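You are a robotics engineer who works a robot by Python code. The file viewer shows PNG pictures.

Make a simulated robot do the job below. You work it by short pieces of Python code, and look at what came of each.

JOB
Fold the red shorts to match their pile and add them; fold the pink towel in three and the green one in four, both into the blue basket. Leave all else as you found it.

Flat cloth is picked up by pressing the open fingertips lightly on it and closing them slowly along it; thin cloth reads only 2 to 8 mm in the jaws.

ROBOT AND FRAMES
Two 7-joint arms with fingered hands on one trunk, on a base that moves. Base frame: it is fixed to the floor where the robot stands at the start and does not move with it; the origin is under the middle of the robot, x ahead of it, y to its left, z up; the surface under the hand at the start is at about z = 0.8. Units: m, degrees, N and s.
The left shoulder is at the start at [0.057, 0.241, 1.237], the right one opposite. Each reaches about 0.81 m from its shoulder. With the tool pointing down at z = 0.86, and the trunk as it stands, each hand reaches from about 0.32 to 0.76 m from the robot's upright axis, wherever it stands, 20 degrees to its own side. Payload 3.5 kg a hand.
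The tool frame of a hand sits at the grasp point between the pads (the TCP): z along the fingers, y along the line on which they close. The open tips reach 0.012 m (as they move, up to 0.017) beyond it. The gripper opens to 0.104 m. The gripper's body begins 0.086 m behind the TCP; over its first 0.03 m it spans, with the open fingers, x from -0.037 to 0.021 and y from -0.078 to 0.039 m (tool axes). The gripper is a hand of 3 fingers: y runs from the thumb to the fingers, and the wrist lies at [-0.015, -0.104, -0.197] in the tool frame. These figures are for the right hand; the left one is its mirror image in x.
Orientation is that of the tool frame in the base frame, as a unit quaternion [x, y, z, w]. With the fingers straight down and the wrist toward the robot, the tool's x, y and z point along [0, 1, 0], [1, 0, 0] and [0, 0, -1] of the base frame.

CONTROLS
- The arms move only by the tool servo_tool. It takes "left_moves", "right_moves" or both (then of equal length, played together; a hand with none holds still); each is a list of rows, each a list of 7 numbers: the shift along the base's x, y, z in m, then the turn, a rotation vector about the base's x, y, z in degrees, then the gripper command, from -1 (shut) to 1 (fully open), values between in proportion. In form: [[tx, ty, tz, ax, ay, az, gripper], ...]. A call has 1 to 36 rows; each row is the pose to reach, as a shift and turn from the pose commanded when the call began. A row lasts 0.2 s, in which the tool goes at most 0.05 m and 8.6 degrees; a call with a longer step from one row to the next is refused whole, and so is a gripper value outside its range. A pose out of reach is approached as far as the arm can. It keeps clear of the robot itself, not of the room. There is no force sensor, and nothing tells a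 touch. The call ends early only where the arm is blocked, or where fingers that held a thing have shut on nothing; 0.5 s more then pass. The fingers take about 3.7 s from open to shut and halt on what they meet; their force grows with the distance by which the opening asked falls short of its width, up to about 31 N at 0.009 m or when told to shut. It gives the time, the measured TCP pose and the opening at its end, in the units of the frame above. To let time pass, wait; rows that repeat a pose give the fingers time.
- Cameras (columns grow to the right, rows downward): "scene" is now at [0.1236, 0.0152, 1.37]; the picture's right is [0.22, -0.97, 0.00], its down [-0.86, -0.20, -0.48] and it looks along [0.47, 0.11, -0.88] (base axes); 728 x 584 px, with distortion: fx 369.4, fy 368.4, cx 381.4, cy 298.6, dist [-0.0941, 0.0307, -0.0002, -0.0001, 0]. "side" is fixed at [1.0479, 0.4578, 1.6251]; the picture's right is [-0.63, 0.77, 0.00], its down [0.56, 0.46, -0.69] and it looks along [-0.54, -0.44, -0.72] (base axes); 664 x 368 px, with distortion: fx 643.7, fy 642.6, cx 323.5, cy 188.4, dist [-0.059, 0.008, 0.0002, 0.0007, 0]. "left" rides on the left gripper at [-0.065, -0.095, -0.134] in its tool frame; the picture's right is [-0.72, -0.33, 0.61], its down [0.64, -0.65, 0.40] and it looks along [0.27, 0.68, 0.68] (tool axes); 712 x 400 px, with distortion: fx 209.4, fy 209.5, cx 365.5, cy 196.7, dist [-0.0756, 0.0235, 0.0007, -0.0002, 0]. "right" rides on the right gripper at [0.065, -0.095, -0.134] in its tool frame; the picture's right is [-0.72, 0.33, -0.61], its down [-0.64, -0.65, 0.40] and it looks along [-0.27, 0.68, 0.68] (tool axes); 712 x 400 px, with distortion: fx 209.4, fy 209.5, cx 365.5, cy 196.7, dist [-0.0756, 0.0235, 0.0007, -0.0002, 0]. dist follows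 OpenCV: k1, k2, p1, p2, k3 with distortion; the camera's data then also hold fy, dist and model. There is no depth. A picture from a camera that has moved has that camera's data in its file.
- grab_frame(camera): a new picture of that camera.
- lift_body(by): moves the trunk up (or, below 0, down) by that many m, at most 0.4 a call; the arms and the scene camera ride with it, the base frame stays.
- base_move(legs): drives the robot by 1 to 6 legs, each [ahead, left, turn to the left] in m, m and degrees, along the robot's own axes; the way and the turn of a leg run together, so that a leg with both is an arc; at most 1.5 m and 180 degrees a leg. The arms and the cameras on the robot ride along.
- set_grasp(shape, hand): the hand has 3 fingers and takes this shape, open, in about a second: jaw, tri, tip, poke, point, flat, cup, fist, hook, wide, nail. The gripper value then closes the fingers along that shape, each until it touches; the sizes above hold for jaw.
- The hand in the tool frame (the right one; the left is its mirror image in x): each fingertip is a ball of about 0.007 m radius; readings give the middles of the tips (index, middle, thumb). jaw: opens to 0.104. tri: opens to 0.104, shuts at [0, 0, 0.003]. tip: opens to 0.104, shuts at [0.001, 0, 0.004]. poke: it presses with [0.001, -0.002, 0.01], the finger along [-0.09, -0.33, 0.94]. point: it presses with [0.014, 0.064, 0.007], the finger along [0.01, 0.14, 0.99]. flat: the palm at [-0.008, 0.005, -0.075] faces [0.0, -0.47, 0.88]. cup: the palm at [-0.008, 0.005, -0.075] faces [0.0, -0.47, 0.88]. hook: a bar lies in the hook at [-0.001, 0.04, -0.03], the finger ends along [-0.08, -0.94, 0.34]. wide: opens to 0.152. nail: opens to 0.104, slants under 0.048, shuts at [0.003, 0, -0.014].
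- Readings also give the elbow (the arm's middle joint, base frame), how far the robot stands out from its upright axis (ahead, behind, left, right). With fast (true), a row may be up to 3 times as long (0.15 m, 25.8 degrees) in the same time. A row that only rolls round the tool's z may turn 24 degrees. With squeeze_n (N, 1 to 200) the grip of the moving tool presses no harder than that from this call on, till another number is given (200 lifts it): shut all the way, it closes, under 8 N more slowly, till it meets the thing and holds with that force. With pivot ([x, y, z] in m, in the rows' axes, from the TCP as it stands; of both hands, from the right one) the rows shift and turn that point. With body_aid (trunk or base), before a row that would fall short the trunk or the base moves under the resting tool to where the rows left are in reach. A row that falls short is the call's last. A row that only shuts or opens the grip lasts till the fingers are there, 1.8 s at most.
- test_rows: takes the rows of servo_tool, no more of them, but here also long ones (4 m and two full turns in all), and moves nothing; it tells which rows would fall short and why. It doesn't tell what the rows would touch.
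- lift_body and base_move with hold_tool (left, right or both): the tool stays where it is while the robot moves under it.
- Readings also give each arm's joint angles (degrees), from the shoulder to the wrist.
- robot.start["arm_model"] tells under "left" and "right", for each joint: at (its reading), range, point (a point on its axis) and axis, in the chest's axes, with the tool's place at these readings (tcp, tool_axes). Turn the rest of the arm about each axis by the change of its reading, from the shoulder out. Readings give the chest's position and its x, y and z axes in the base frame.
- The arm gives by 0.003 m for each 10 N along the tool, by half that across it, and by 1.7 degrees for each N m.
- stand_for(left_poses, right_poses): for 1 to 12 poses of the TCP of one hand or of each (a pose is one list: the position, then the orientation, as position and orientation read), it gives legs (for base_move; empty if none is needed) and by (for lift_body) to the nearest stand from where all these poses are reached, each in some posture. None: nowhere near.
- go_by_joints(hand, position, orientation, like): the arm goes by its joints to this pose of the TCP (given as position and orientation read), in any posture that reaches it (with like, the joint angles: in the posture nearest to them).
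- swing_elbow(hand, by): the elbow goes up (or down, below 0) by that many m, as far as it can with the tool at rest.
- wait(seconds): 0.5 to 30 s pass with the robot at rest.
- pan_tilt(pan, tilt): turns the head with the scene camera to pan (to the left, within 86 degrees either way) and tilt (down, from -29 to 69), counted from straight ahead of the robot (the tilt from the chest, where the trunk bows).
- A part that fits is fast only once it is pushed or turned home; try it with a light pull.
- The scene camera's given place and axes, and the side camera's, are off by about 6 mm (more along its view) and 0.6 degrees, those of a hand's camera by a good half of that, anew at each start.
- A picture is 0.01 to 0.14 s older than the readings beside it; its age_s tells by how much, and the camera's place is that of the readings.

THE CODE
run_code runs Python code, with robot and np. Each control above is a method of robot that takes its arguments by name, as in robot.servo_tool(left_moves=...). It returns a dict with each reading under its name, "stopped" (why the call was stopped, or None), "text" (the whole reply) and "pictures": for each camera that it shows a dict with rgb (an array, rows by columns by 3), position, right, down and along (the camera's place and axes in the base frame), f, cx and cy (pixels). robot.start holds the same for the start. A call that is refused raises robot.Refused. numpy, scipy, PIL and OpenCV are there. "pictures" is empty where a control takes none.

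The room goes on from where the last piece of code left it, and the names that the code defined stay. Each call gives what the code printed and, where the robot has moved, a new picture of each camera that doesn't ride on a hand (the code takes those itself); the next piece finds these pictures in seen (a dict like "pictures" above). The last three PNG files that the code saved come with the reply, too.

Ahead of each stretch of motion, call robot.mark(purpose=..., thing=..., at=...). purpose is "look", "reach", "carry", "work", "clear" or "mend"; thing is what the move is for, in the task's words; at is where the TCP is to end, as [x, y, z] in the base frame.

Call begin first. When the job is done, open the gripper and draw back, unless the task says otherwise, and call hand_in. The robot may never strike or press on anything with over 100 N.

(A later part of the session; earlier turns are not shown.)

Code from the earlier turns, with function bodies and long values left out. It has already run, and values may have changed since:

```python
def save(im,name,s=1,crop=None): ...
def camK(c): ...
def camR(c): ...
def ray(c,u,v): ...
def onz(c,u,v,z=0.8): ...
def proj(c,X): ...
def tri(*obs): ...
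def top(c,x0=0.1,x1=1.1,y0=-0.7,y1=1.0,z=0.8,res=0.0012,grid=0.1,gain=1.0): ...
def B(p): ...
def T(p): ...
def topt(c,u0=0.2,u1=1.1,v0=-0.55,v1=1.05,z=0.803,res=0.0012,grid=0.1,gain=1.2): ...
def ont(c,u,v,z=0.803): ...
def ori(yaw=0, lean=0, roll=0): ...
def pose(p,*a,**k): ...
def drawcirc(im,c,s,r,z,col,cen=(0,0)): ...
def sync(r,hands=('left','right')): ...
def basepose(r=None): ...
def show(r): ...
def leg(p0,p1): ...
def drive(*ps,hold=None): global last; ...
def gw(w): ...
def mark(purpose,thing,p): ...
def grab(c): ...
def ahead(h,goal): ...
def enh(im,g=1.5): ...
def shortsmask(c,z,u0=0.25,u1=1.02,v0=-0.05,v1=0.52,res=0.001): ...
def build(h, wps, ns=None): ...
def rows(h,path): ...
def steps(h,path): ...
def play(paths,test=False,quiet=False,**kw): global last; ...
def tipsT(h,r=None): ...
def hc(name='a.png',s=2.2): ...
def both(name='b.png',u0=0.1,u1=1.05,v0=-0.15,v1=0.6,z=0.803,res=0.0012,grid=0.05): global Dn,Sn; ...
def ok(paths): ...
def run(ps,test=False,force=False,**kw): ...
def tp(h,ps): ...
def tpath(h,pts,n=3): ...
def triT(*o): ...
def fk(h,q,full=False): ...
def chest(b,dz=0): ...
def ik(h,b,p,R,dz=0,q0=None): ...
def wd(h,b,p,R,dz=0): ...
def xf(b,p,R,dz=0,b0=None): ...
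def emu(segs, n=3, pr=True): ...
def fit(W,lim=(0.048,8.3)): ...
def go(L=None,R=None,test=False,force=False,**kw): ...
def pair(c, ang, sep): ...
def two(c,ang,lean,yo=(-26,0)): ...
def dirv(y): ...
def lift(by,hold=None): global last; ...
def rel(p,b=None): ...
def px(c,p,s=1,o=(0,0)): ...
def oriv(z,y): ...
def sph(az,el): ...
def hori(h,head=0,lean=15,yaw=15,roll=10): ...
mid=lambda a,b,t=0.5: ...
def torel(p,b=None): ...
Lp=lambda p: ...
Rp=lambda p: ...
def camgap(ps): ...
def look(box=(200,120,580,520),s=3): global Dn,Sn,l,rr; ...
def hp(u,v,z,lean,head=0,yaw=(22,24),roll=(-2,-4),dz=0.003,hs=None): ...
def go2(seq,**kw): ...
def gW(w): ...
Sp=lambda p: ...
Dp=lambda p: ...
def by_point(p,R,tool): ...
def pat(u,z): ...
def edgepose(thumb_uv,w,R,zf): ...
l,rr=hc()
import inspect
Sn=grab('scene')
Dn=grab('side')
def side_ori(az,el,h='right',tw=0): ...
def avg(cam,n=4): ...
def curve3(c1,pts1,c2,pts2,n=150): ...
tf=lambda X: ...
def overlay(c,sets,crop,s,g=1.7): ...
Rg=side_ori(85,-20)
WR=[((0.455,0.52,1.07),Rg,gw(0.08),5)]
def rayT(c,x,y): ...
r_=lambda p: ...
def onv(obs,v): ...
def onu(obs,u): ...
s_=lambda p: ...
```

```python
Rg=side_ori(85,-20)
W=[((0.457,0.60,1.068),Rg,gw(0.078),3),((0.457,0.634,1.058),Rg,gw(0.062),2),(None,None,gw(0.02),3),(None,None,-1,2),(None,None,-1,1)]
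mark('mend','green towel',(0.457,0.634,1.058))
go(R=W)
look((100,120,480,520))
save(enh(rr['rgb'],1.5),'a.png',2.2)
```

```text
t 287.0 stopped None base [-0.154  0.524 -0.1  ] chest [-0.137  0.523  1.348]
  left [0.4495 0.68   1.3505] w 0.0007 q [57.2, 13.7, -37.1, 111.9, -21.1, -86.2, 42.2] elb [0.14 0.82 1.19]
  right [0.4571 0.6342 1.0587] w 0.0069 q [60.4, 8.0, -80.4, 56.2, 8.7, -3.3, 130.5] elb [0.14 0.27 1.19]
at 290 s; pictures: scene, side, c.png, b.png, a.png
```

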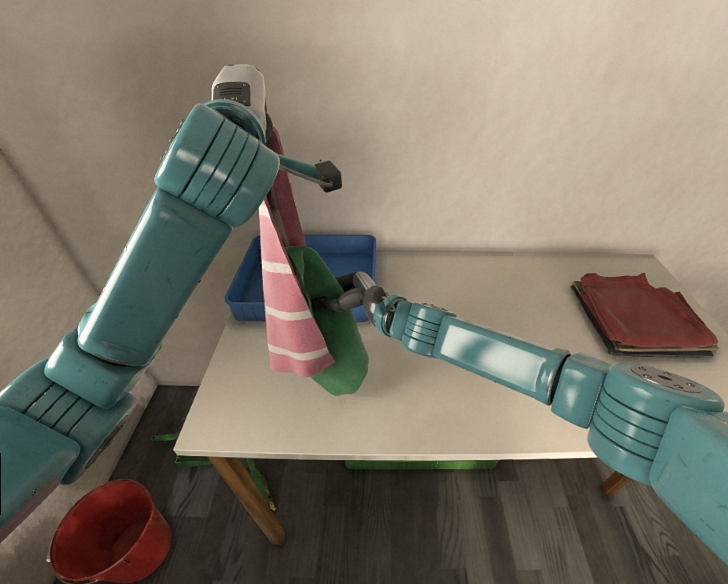

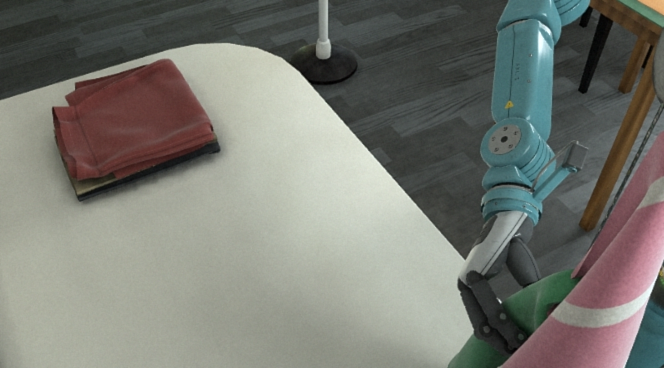

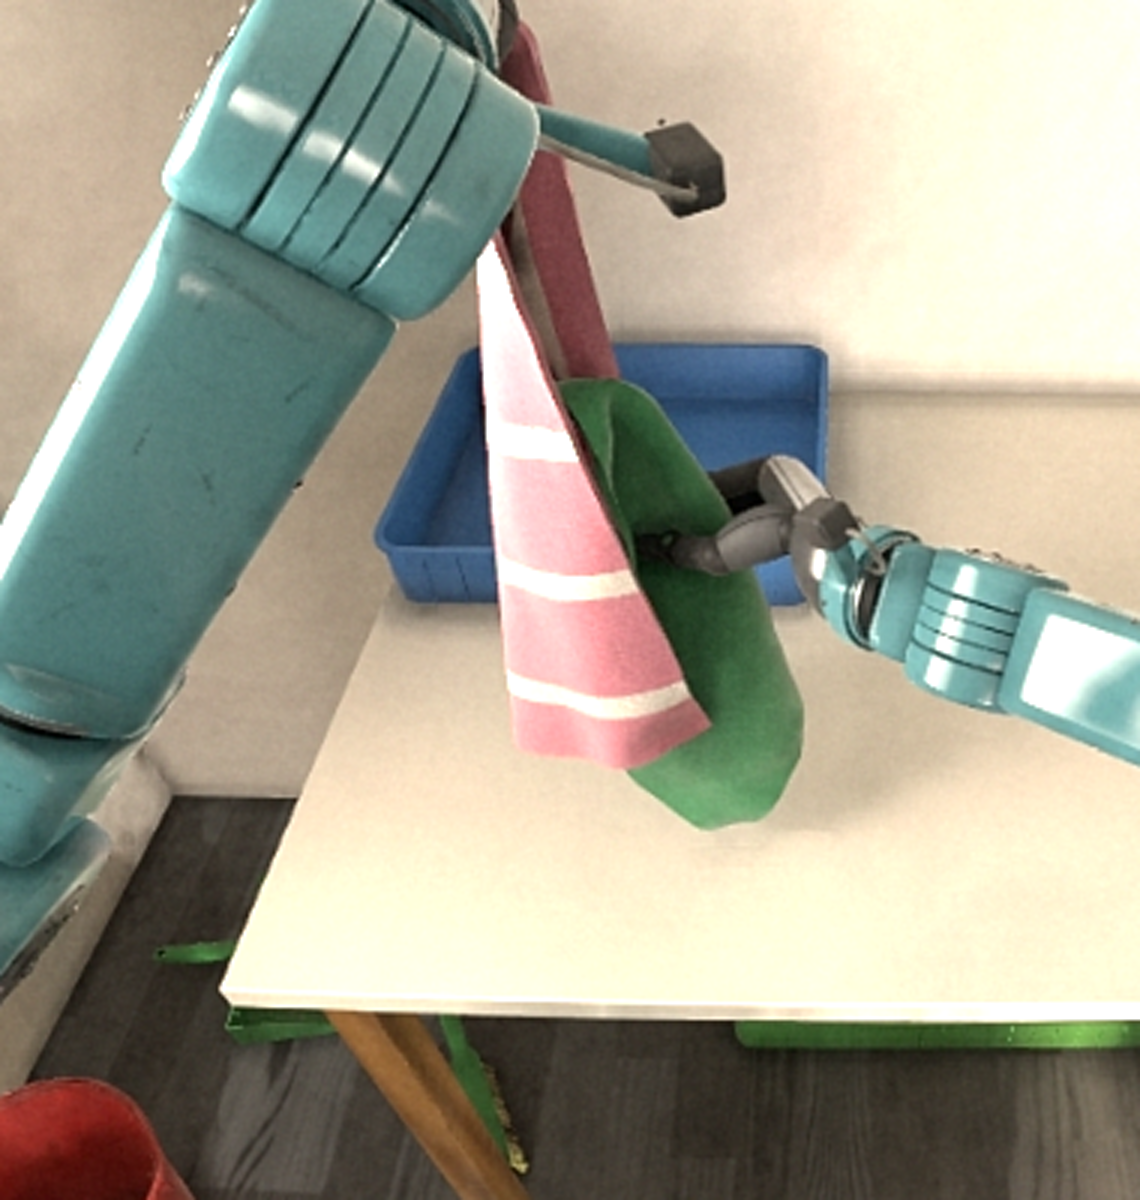

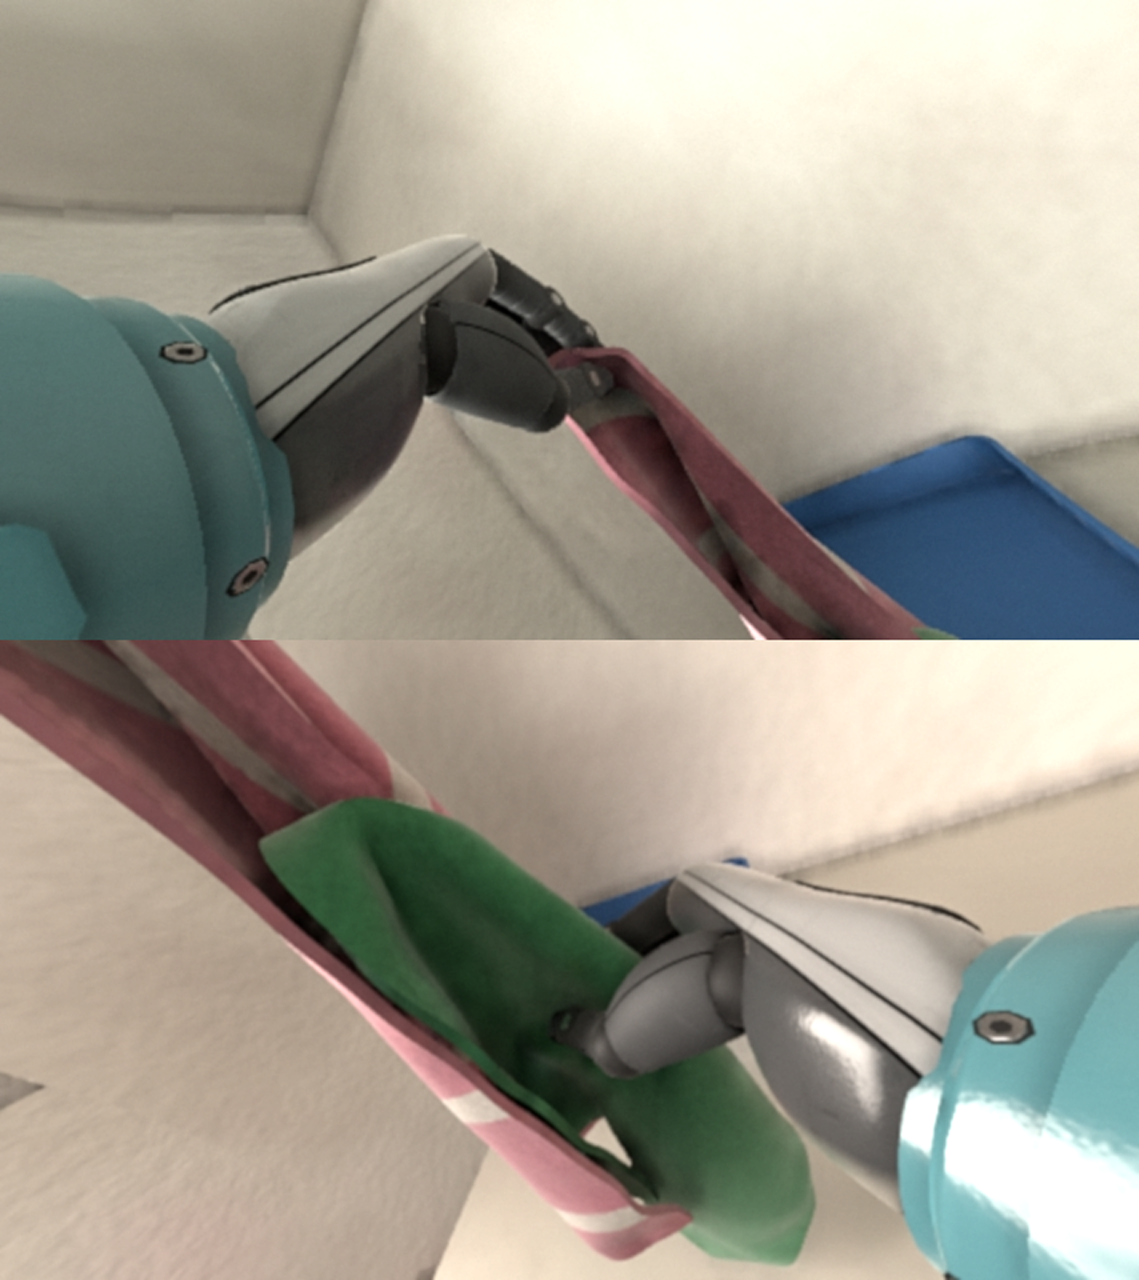

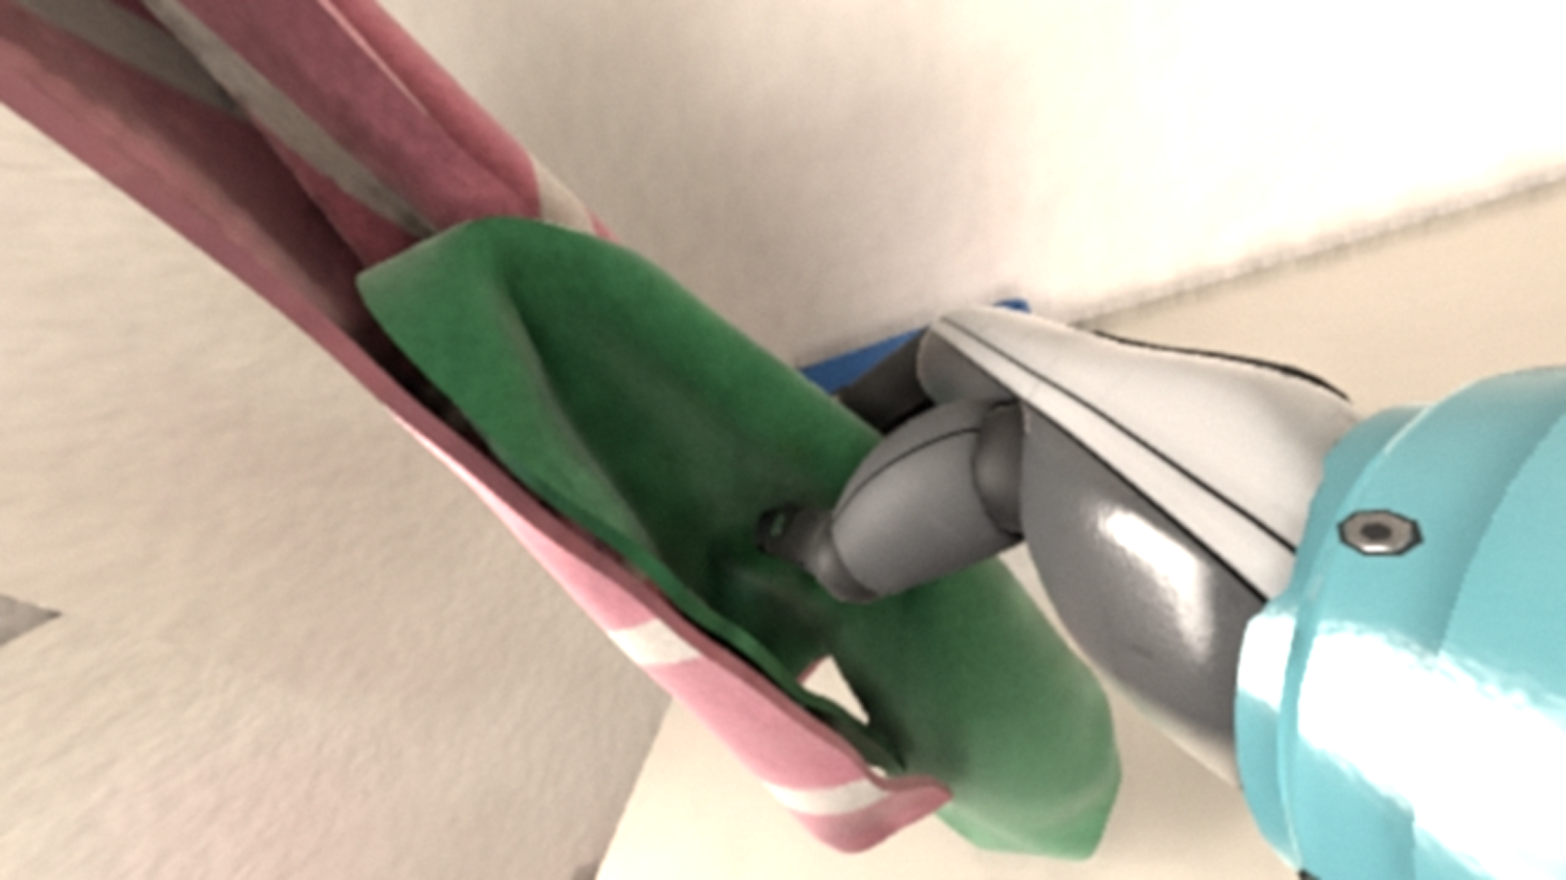

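```python
WL=[((0.445,0.69,1.32),ori(0,50),-1,4),((0.44,0.70,1.29),ori(-15,48),-1,4),(None,None,-1,3)]
WR=[((0.45,0.53,1.11),side_ori(78,-28),-1,4),((0.44,0.425,1.20),side_ori(70,-38),-1,4),((0.44,0.39,1.20),None,-1,3)]
print(go(WL,WR,test=True))
mark('mend','green towel',(0.44,0.39,1.20))
go(WL,WR)
look((100,120,480,520))
save(enh(Dn['rgb'],1.6),'a.png',3.5,(330,30,664,368))
```

```text
{'left': (np.float64(0.0105), np.float64(3.78)), 'right': (np.float64(0.0421), np.float64(3.2))} every row is in reach
True
t 295.9 stopped None base [-0.154  0.524 -0.1  ] chest [-0.137  0.523  1.348]
  left [0.4393 0.699  1.2902] w 0.0006 q [45.2, 35.4, -27.7, 117.3, 17.8, -55.5, 33.7] elb [0.07 0.93 1.18]
  right [0.4395 0.392  1.2012] w 0.0008 q [94.2, 50.3, -99.3, 103.6, 43.1, -33.2, 119.9] elb [0.1  0.07 1.35]
at 299 s; pictures: scene, side, c.png, b.png, a.png
```

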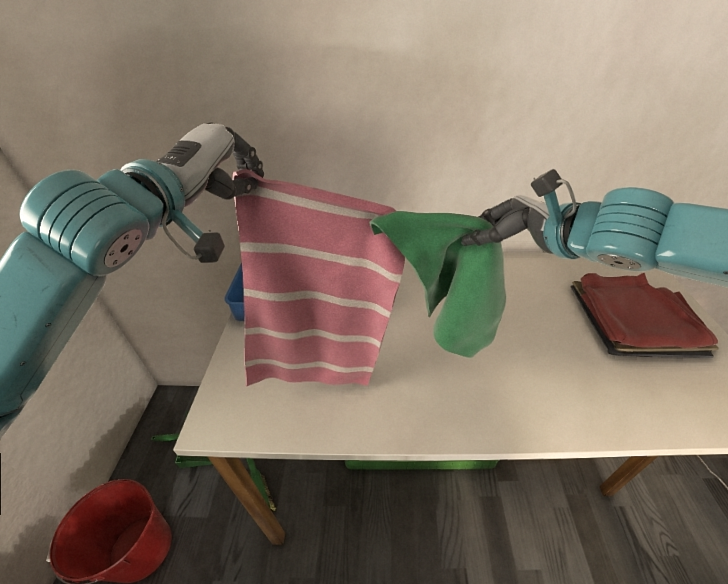

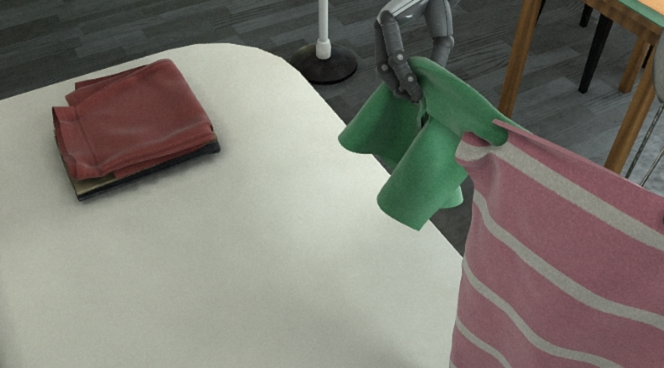

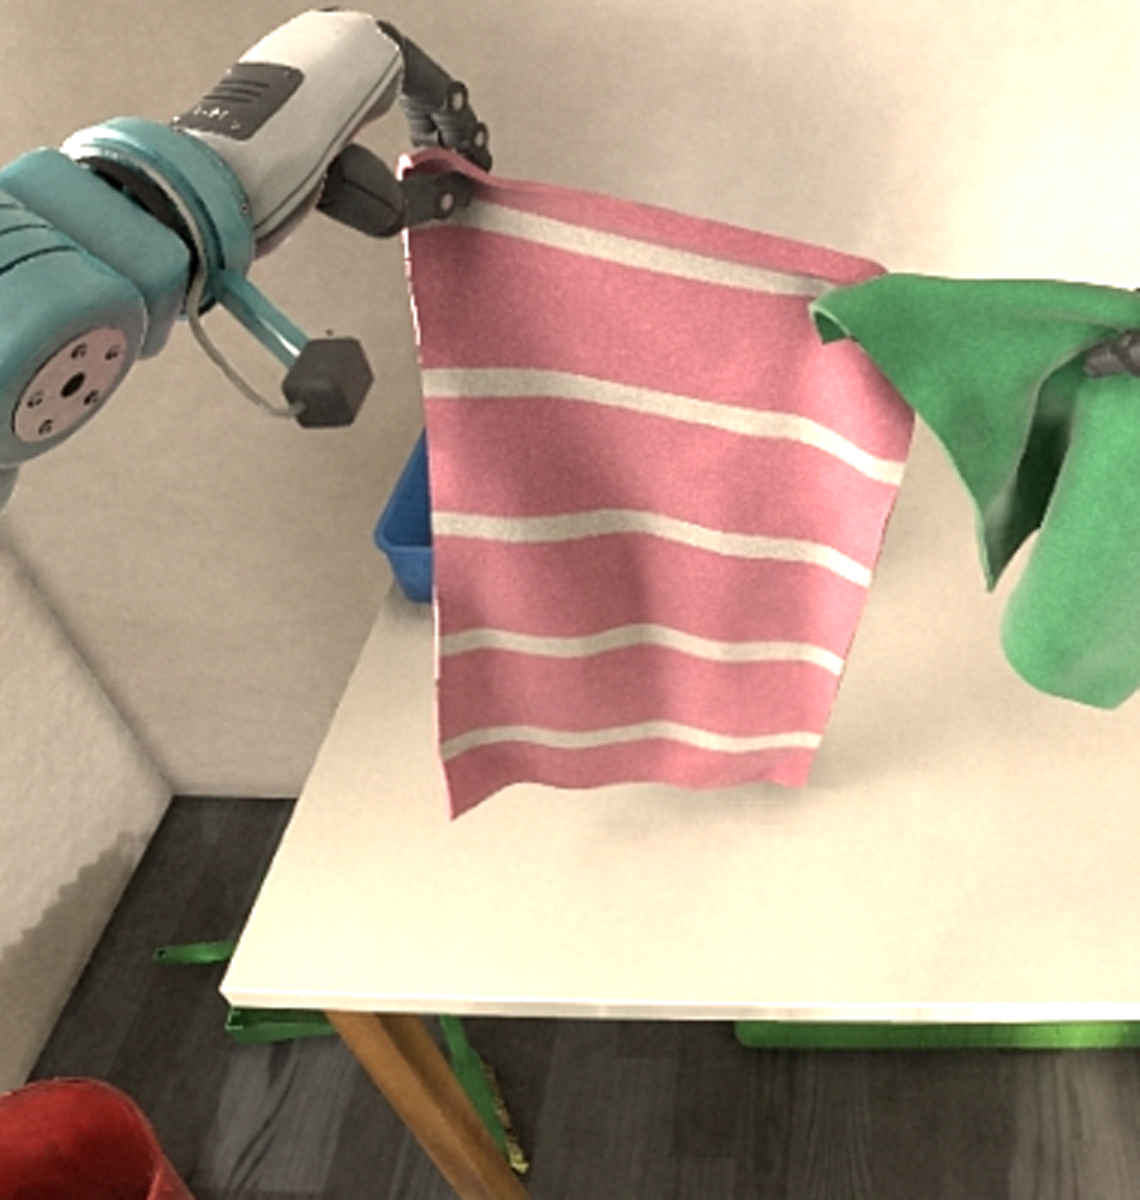

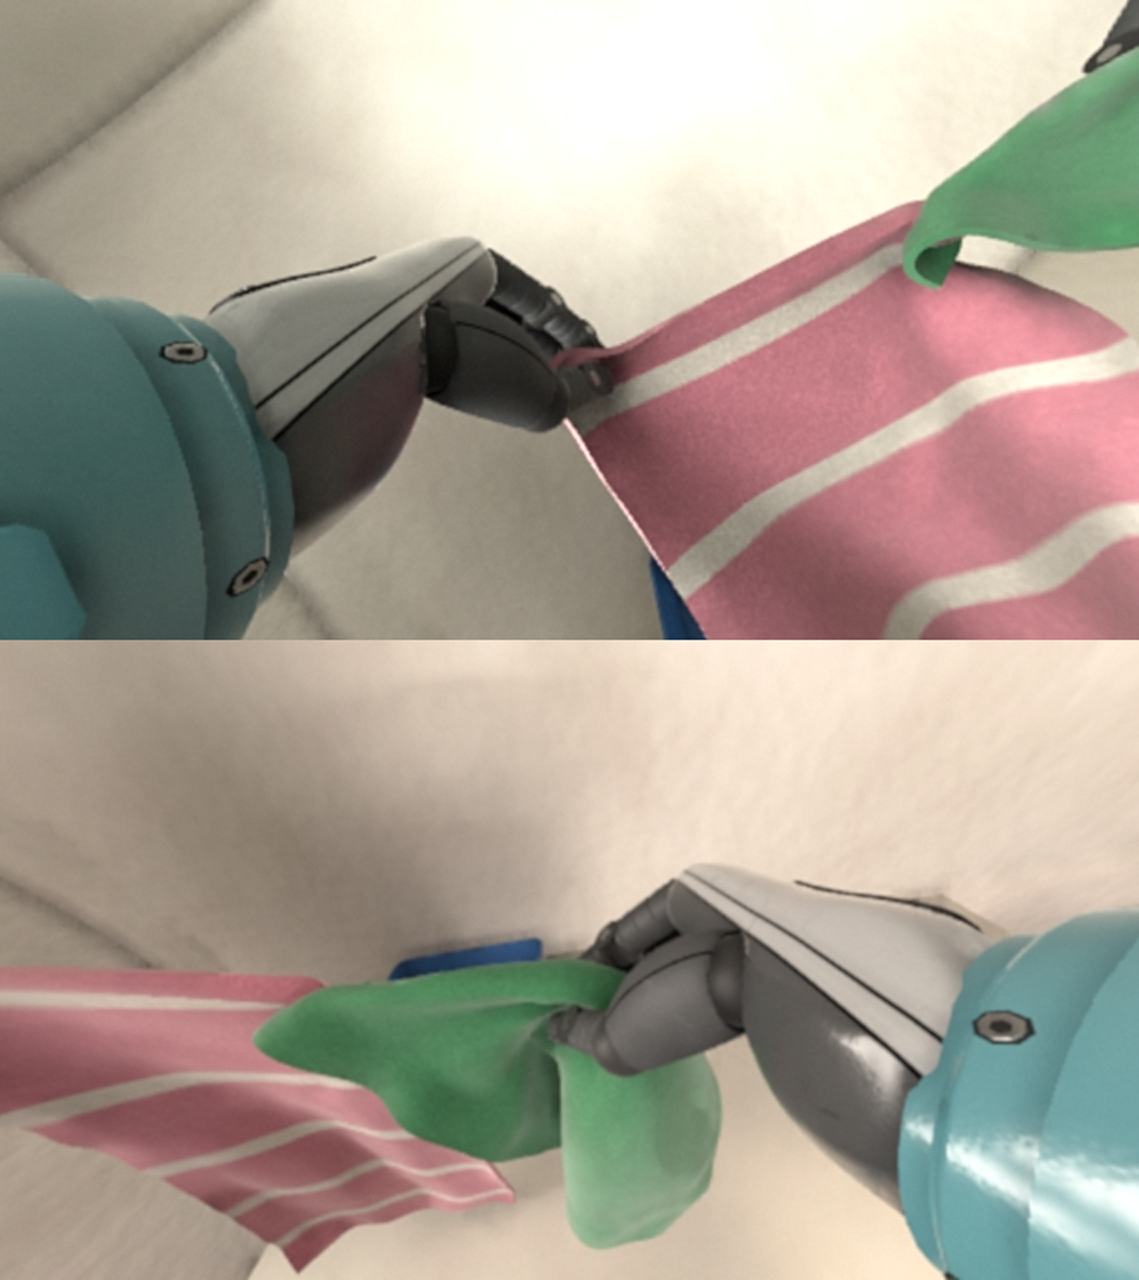

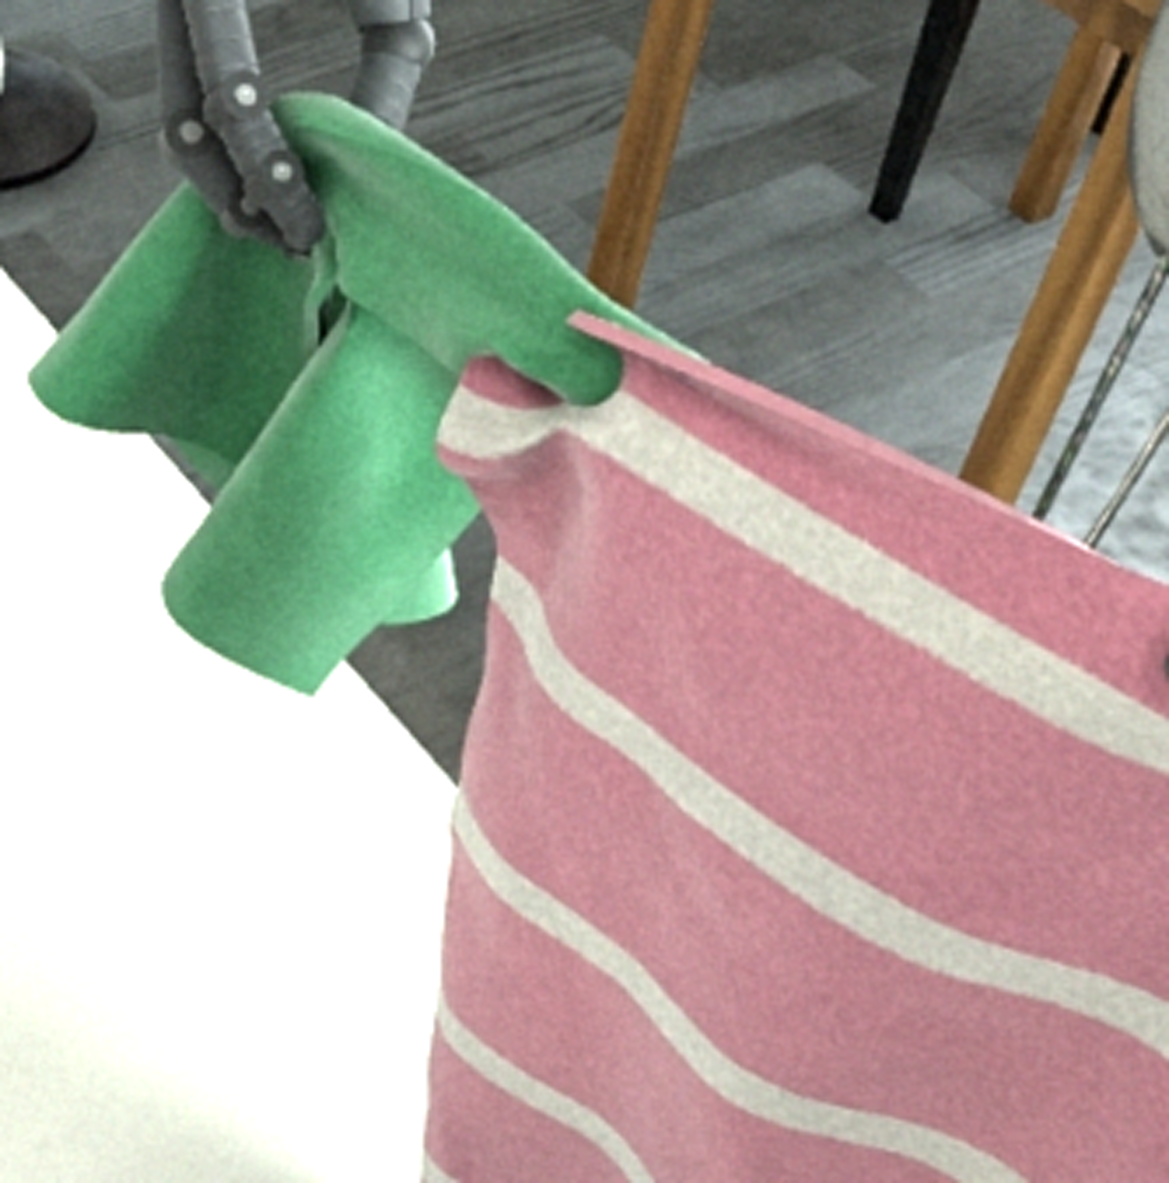

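```python
p=np.array([0.44,0.358,1.193])
mark('mend','green towel',p)
go(R=[(p,None,-1,1)])
look((200,120,580,520))
save(enh(Dn['rgb'],1.6),'a.png',5,(330,10,600,260))
```

```text
t 300.5 stopped None base [-0.155  0.524 -0.1  ] chest [-0.137  0.523  1.348]
  left [0.4385 0.6936 1.288 ] w 0.0006 q [45.2, 35.0, -28.2, 117.3, 17.8, -55.4, 33.8] elb [0.07 0.93 1.18]
  right [0.4388 0.3659 1.1961] w 0.0003 q [94.2, 53.8, -100.4, 103.0, 46.3, -29.0, 115.1] elb [0.08 0.06 1.35]
at 303 s; pictures: scene, side, c.png, b.png, a.png
```

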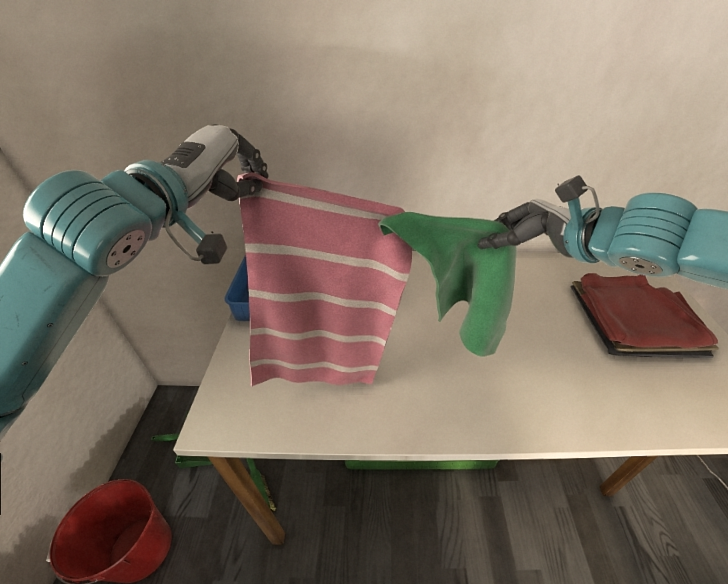

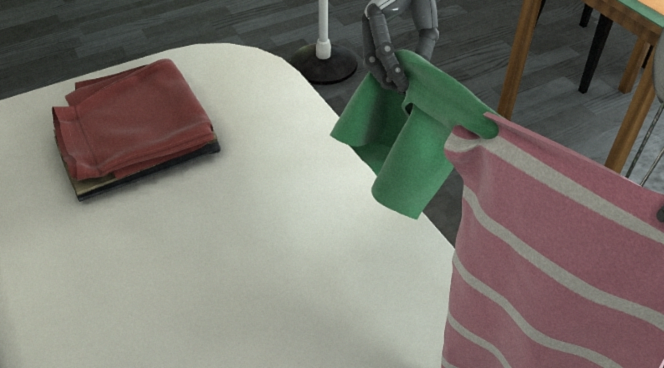

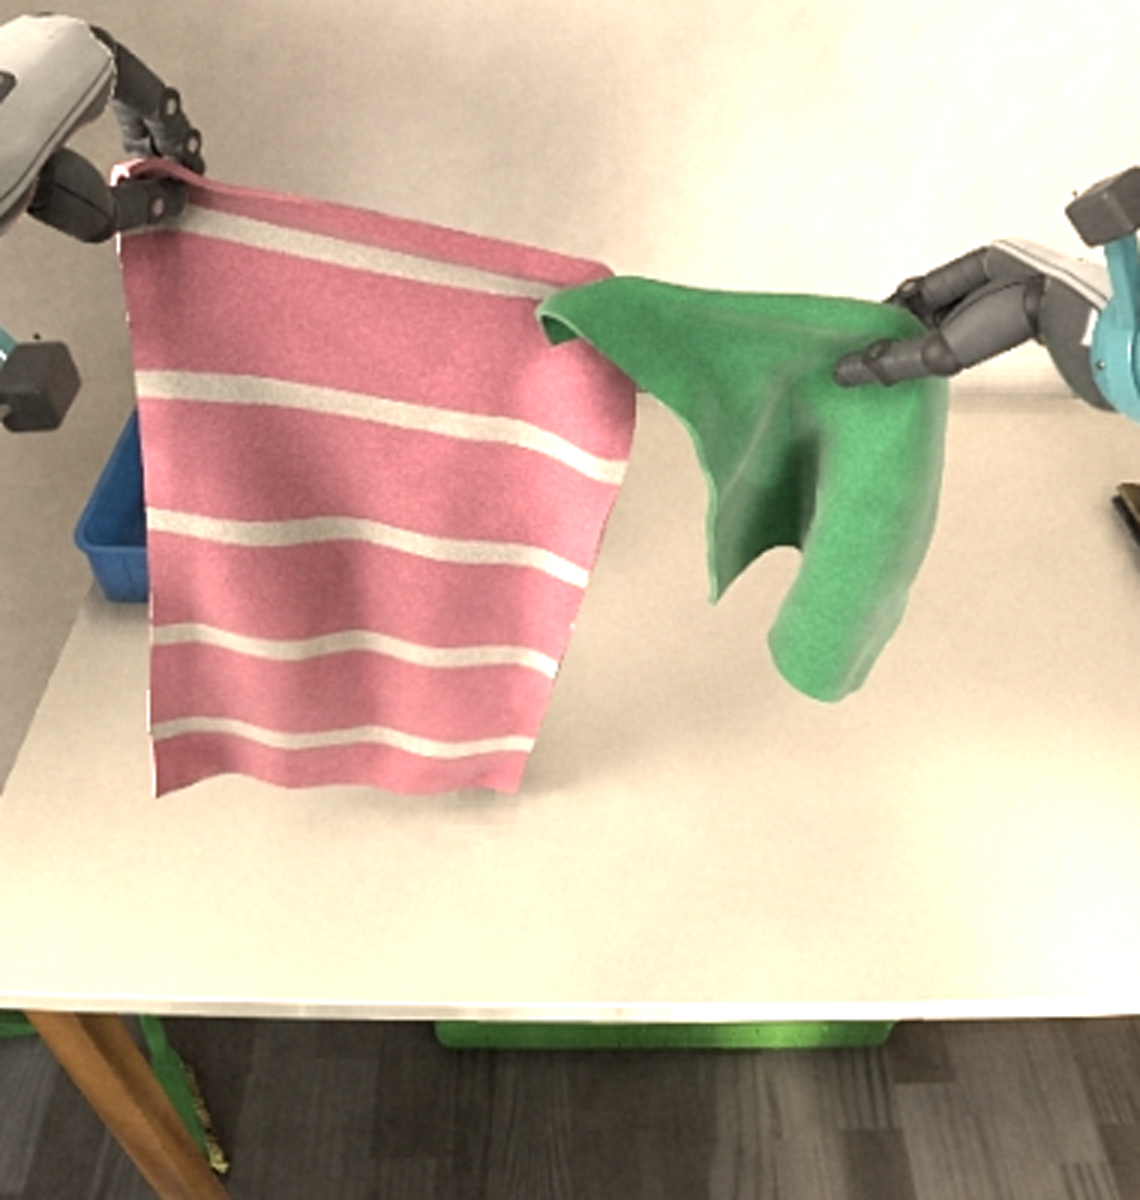

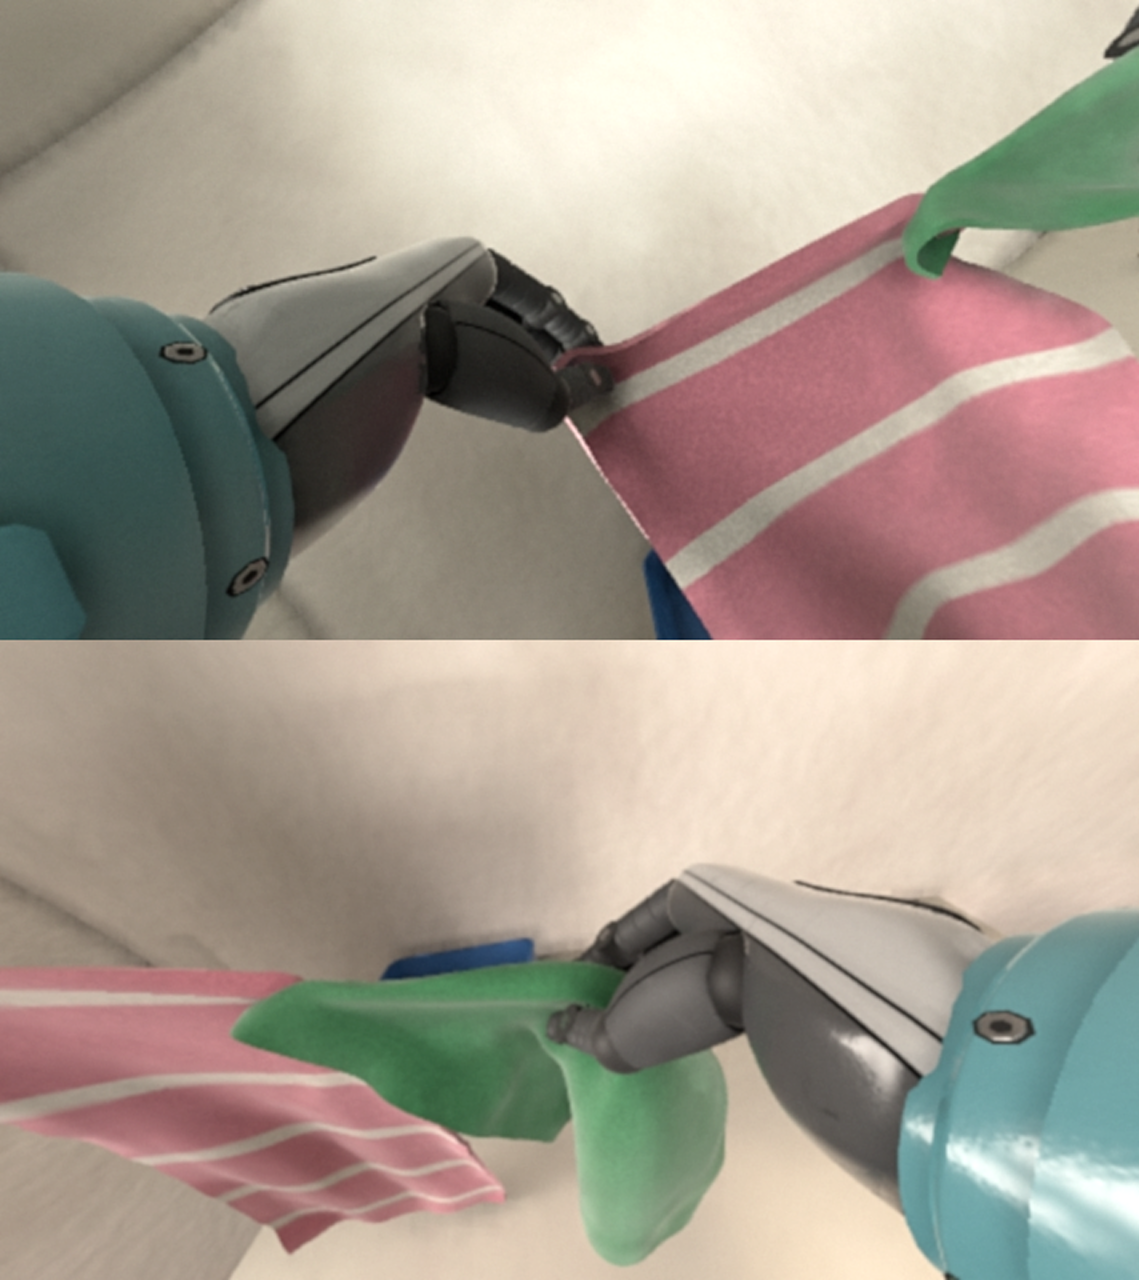

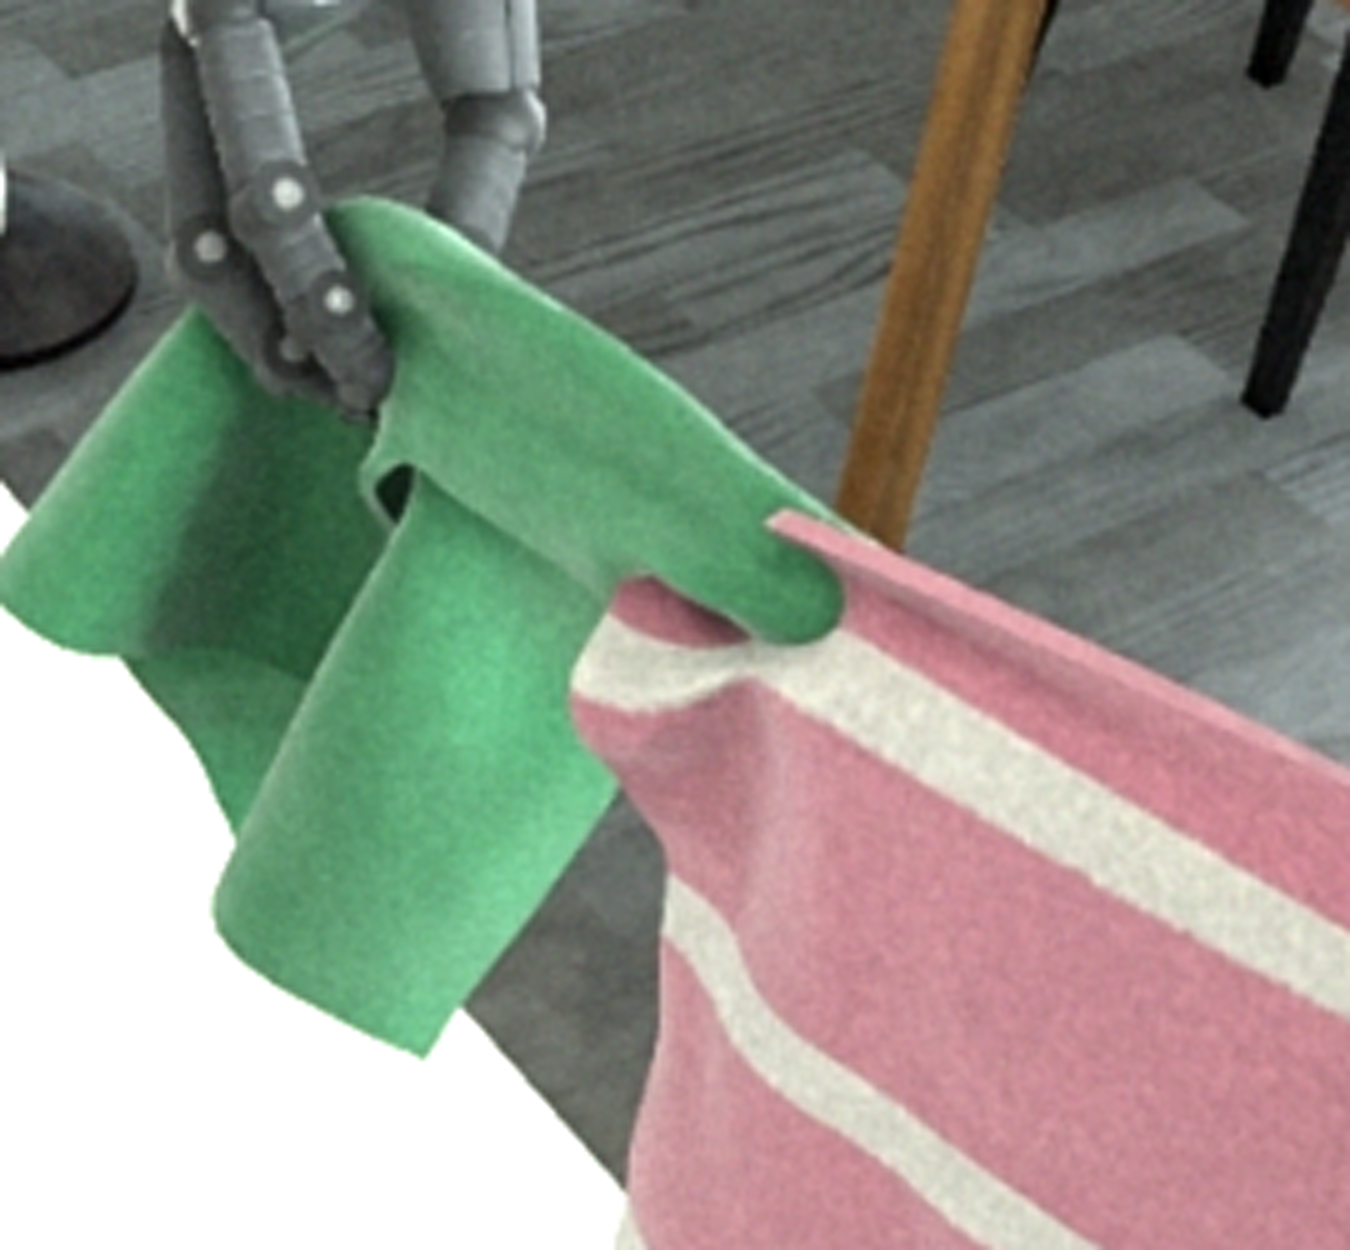

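```python
WL=[((0.44,0.695,1.295),ori(-15,50),-1,2),((0.44,0.69,1.31),ori(-15,52),-1,4)]
WR=[((0.44,0.385,1.22),side_ori(68,-36),-1,2),((0.44,0.378,1.305),side_ori(60,-30),-1,4)]
print(go(WL,WR,test=True))
mark('mend','pink towel',(0.44,0.69,1.31))
go(WL,WR)
look((200,120,580,520))
save(enh(Dn['rgb'],1.6),'a.png',2.2)
```

```text
{'left': (np.float64(0.0044), np.float64(1.0)), 'right': (np.float64(0.0254), np.float64(2.5))} every row is in reach
True
t 308.1 stopped None base [-0.155  0.524 -0.1  ] chest [-0.137  0.523  1.348]
  left [0.4393 0.6896 1.311 ] w 0.0006 q [45.9, 33.6, -27.4, 118.0, 15.1, -54.5, 34.1] elb [0.08 0.92 1.18]
  right [0.4395 0.3783 1.3055] w 0.0003 q [100.8, 53.1, -92.1, 109.9, 44.2, -45.2, 130.4] elb [0.09 0.06 1.38]
at 311 s; pictures: scene, side, c.png, b.png, a.png
```

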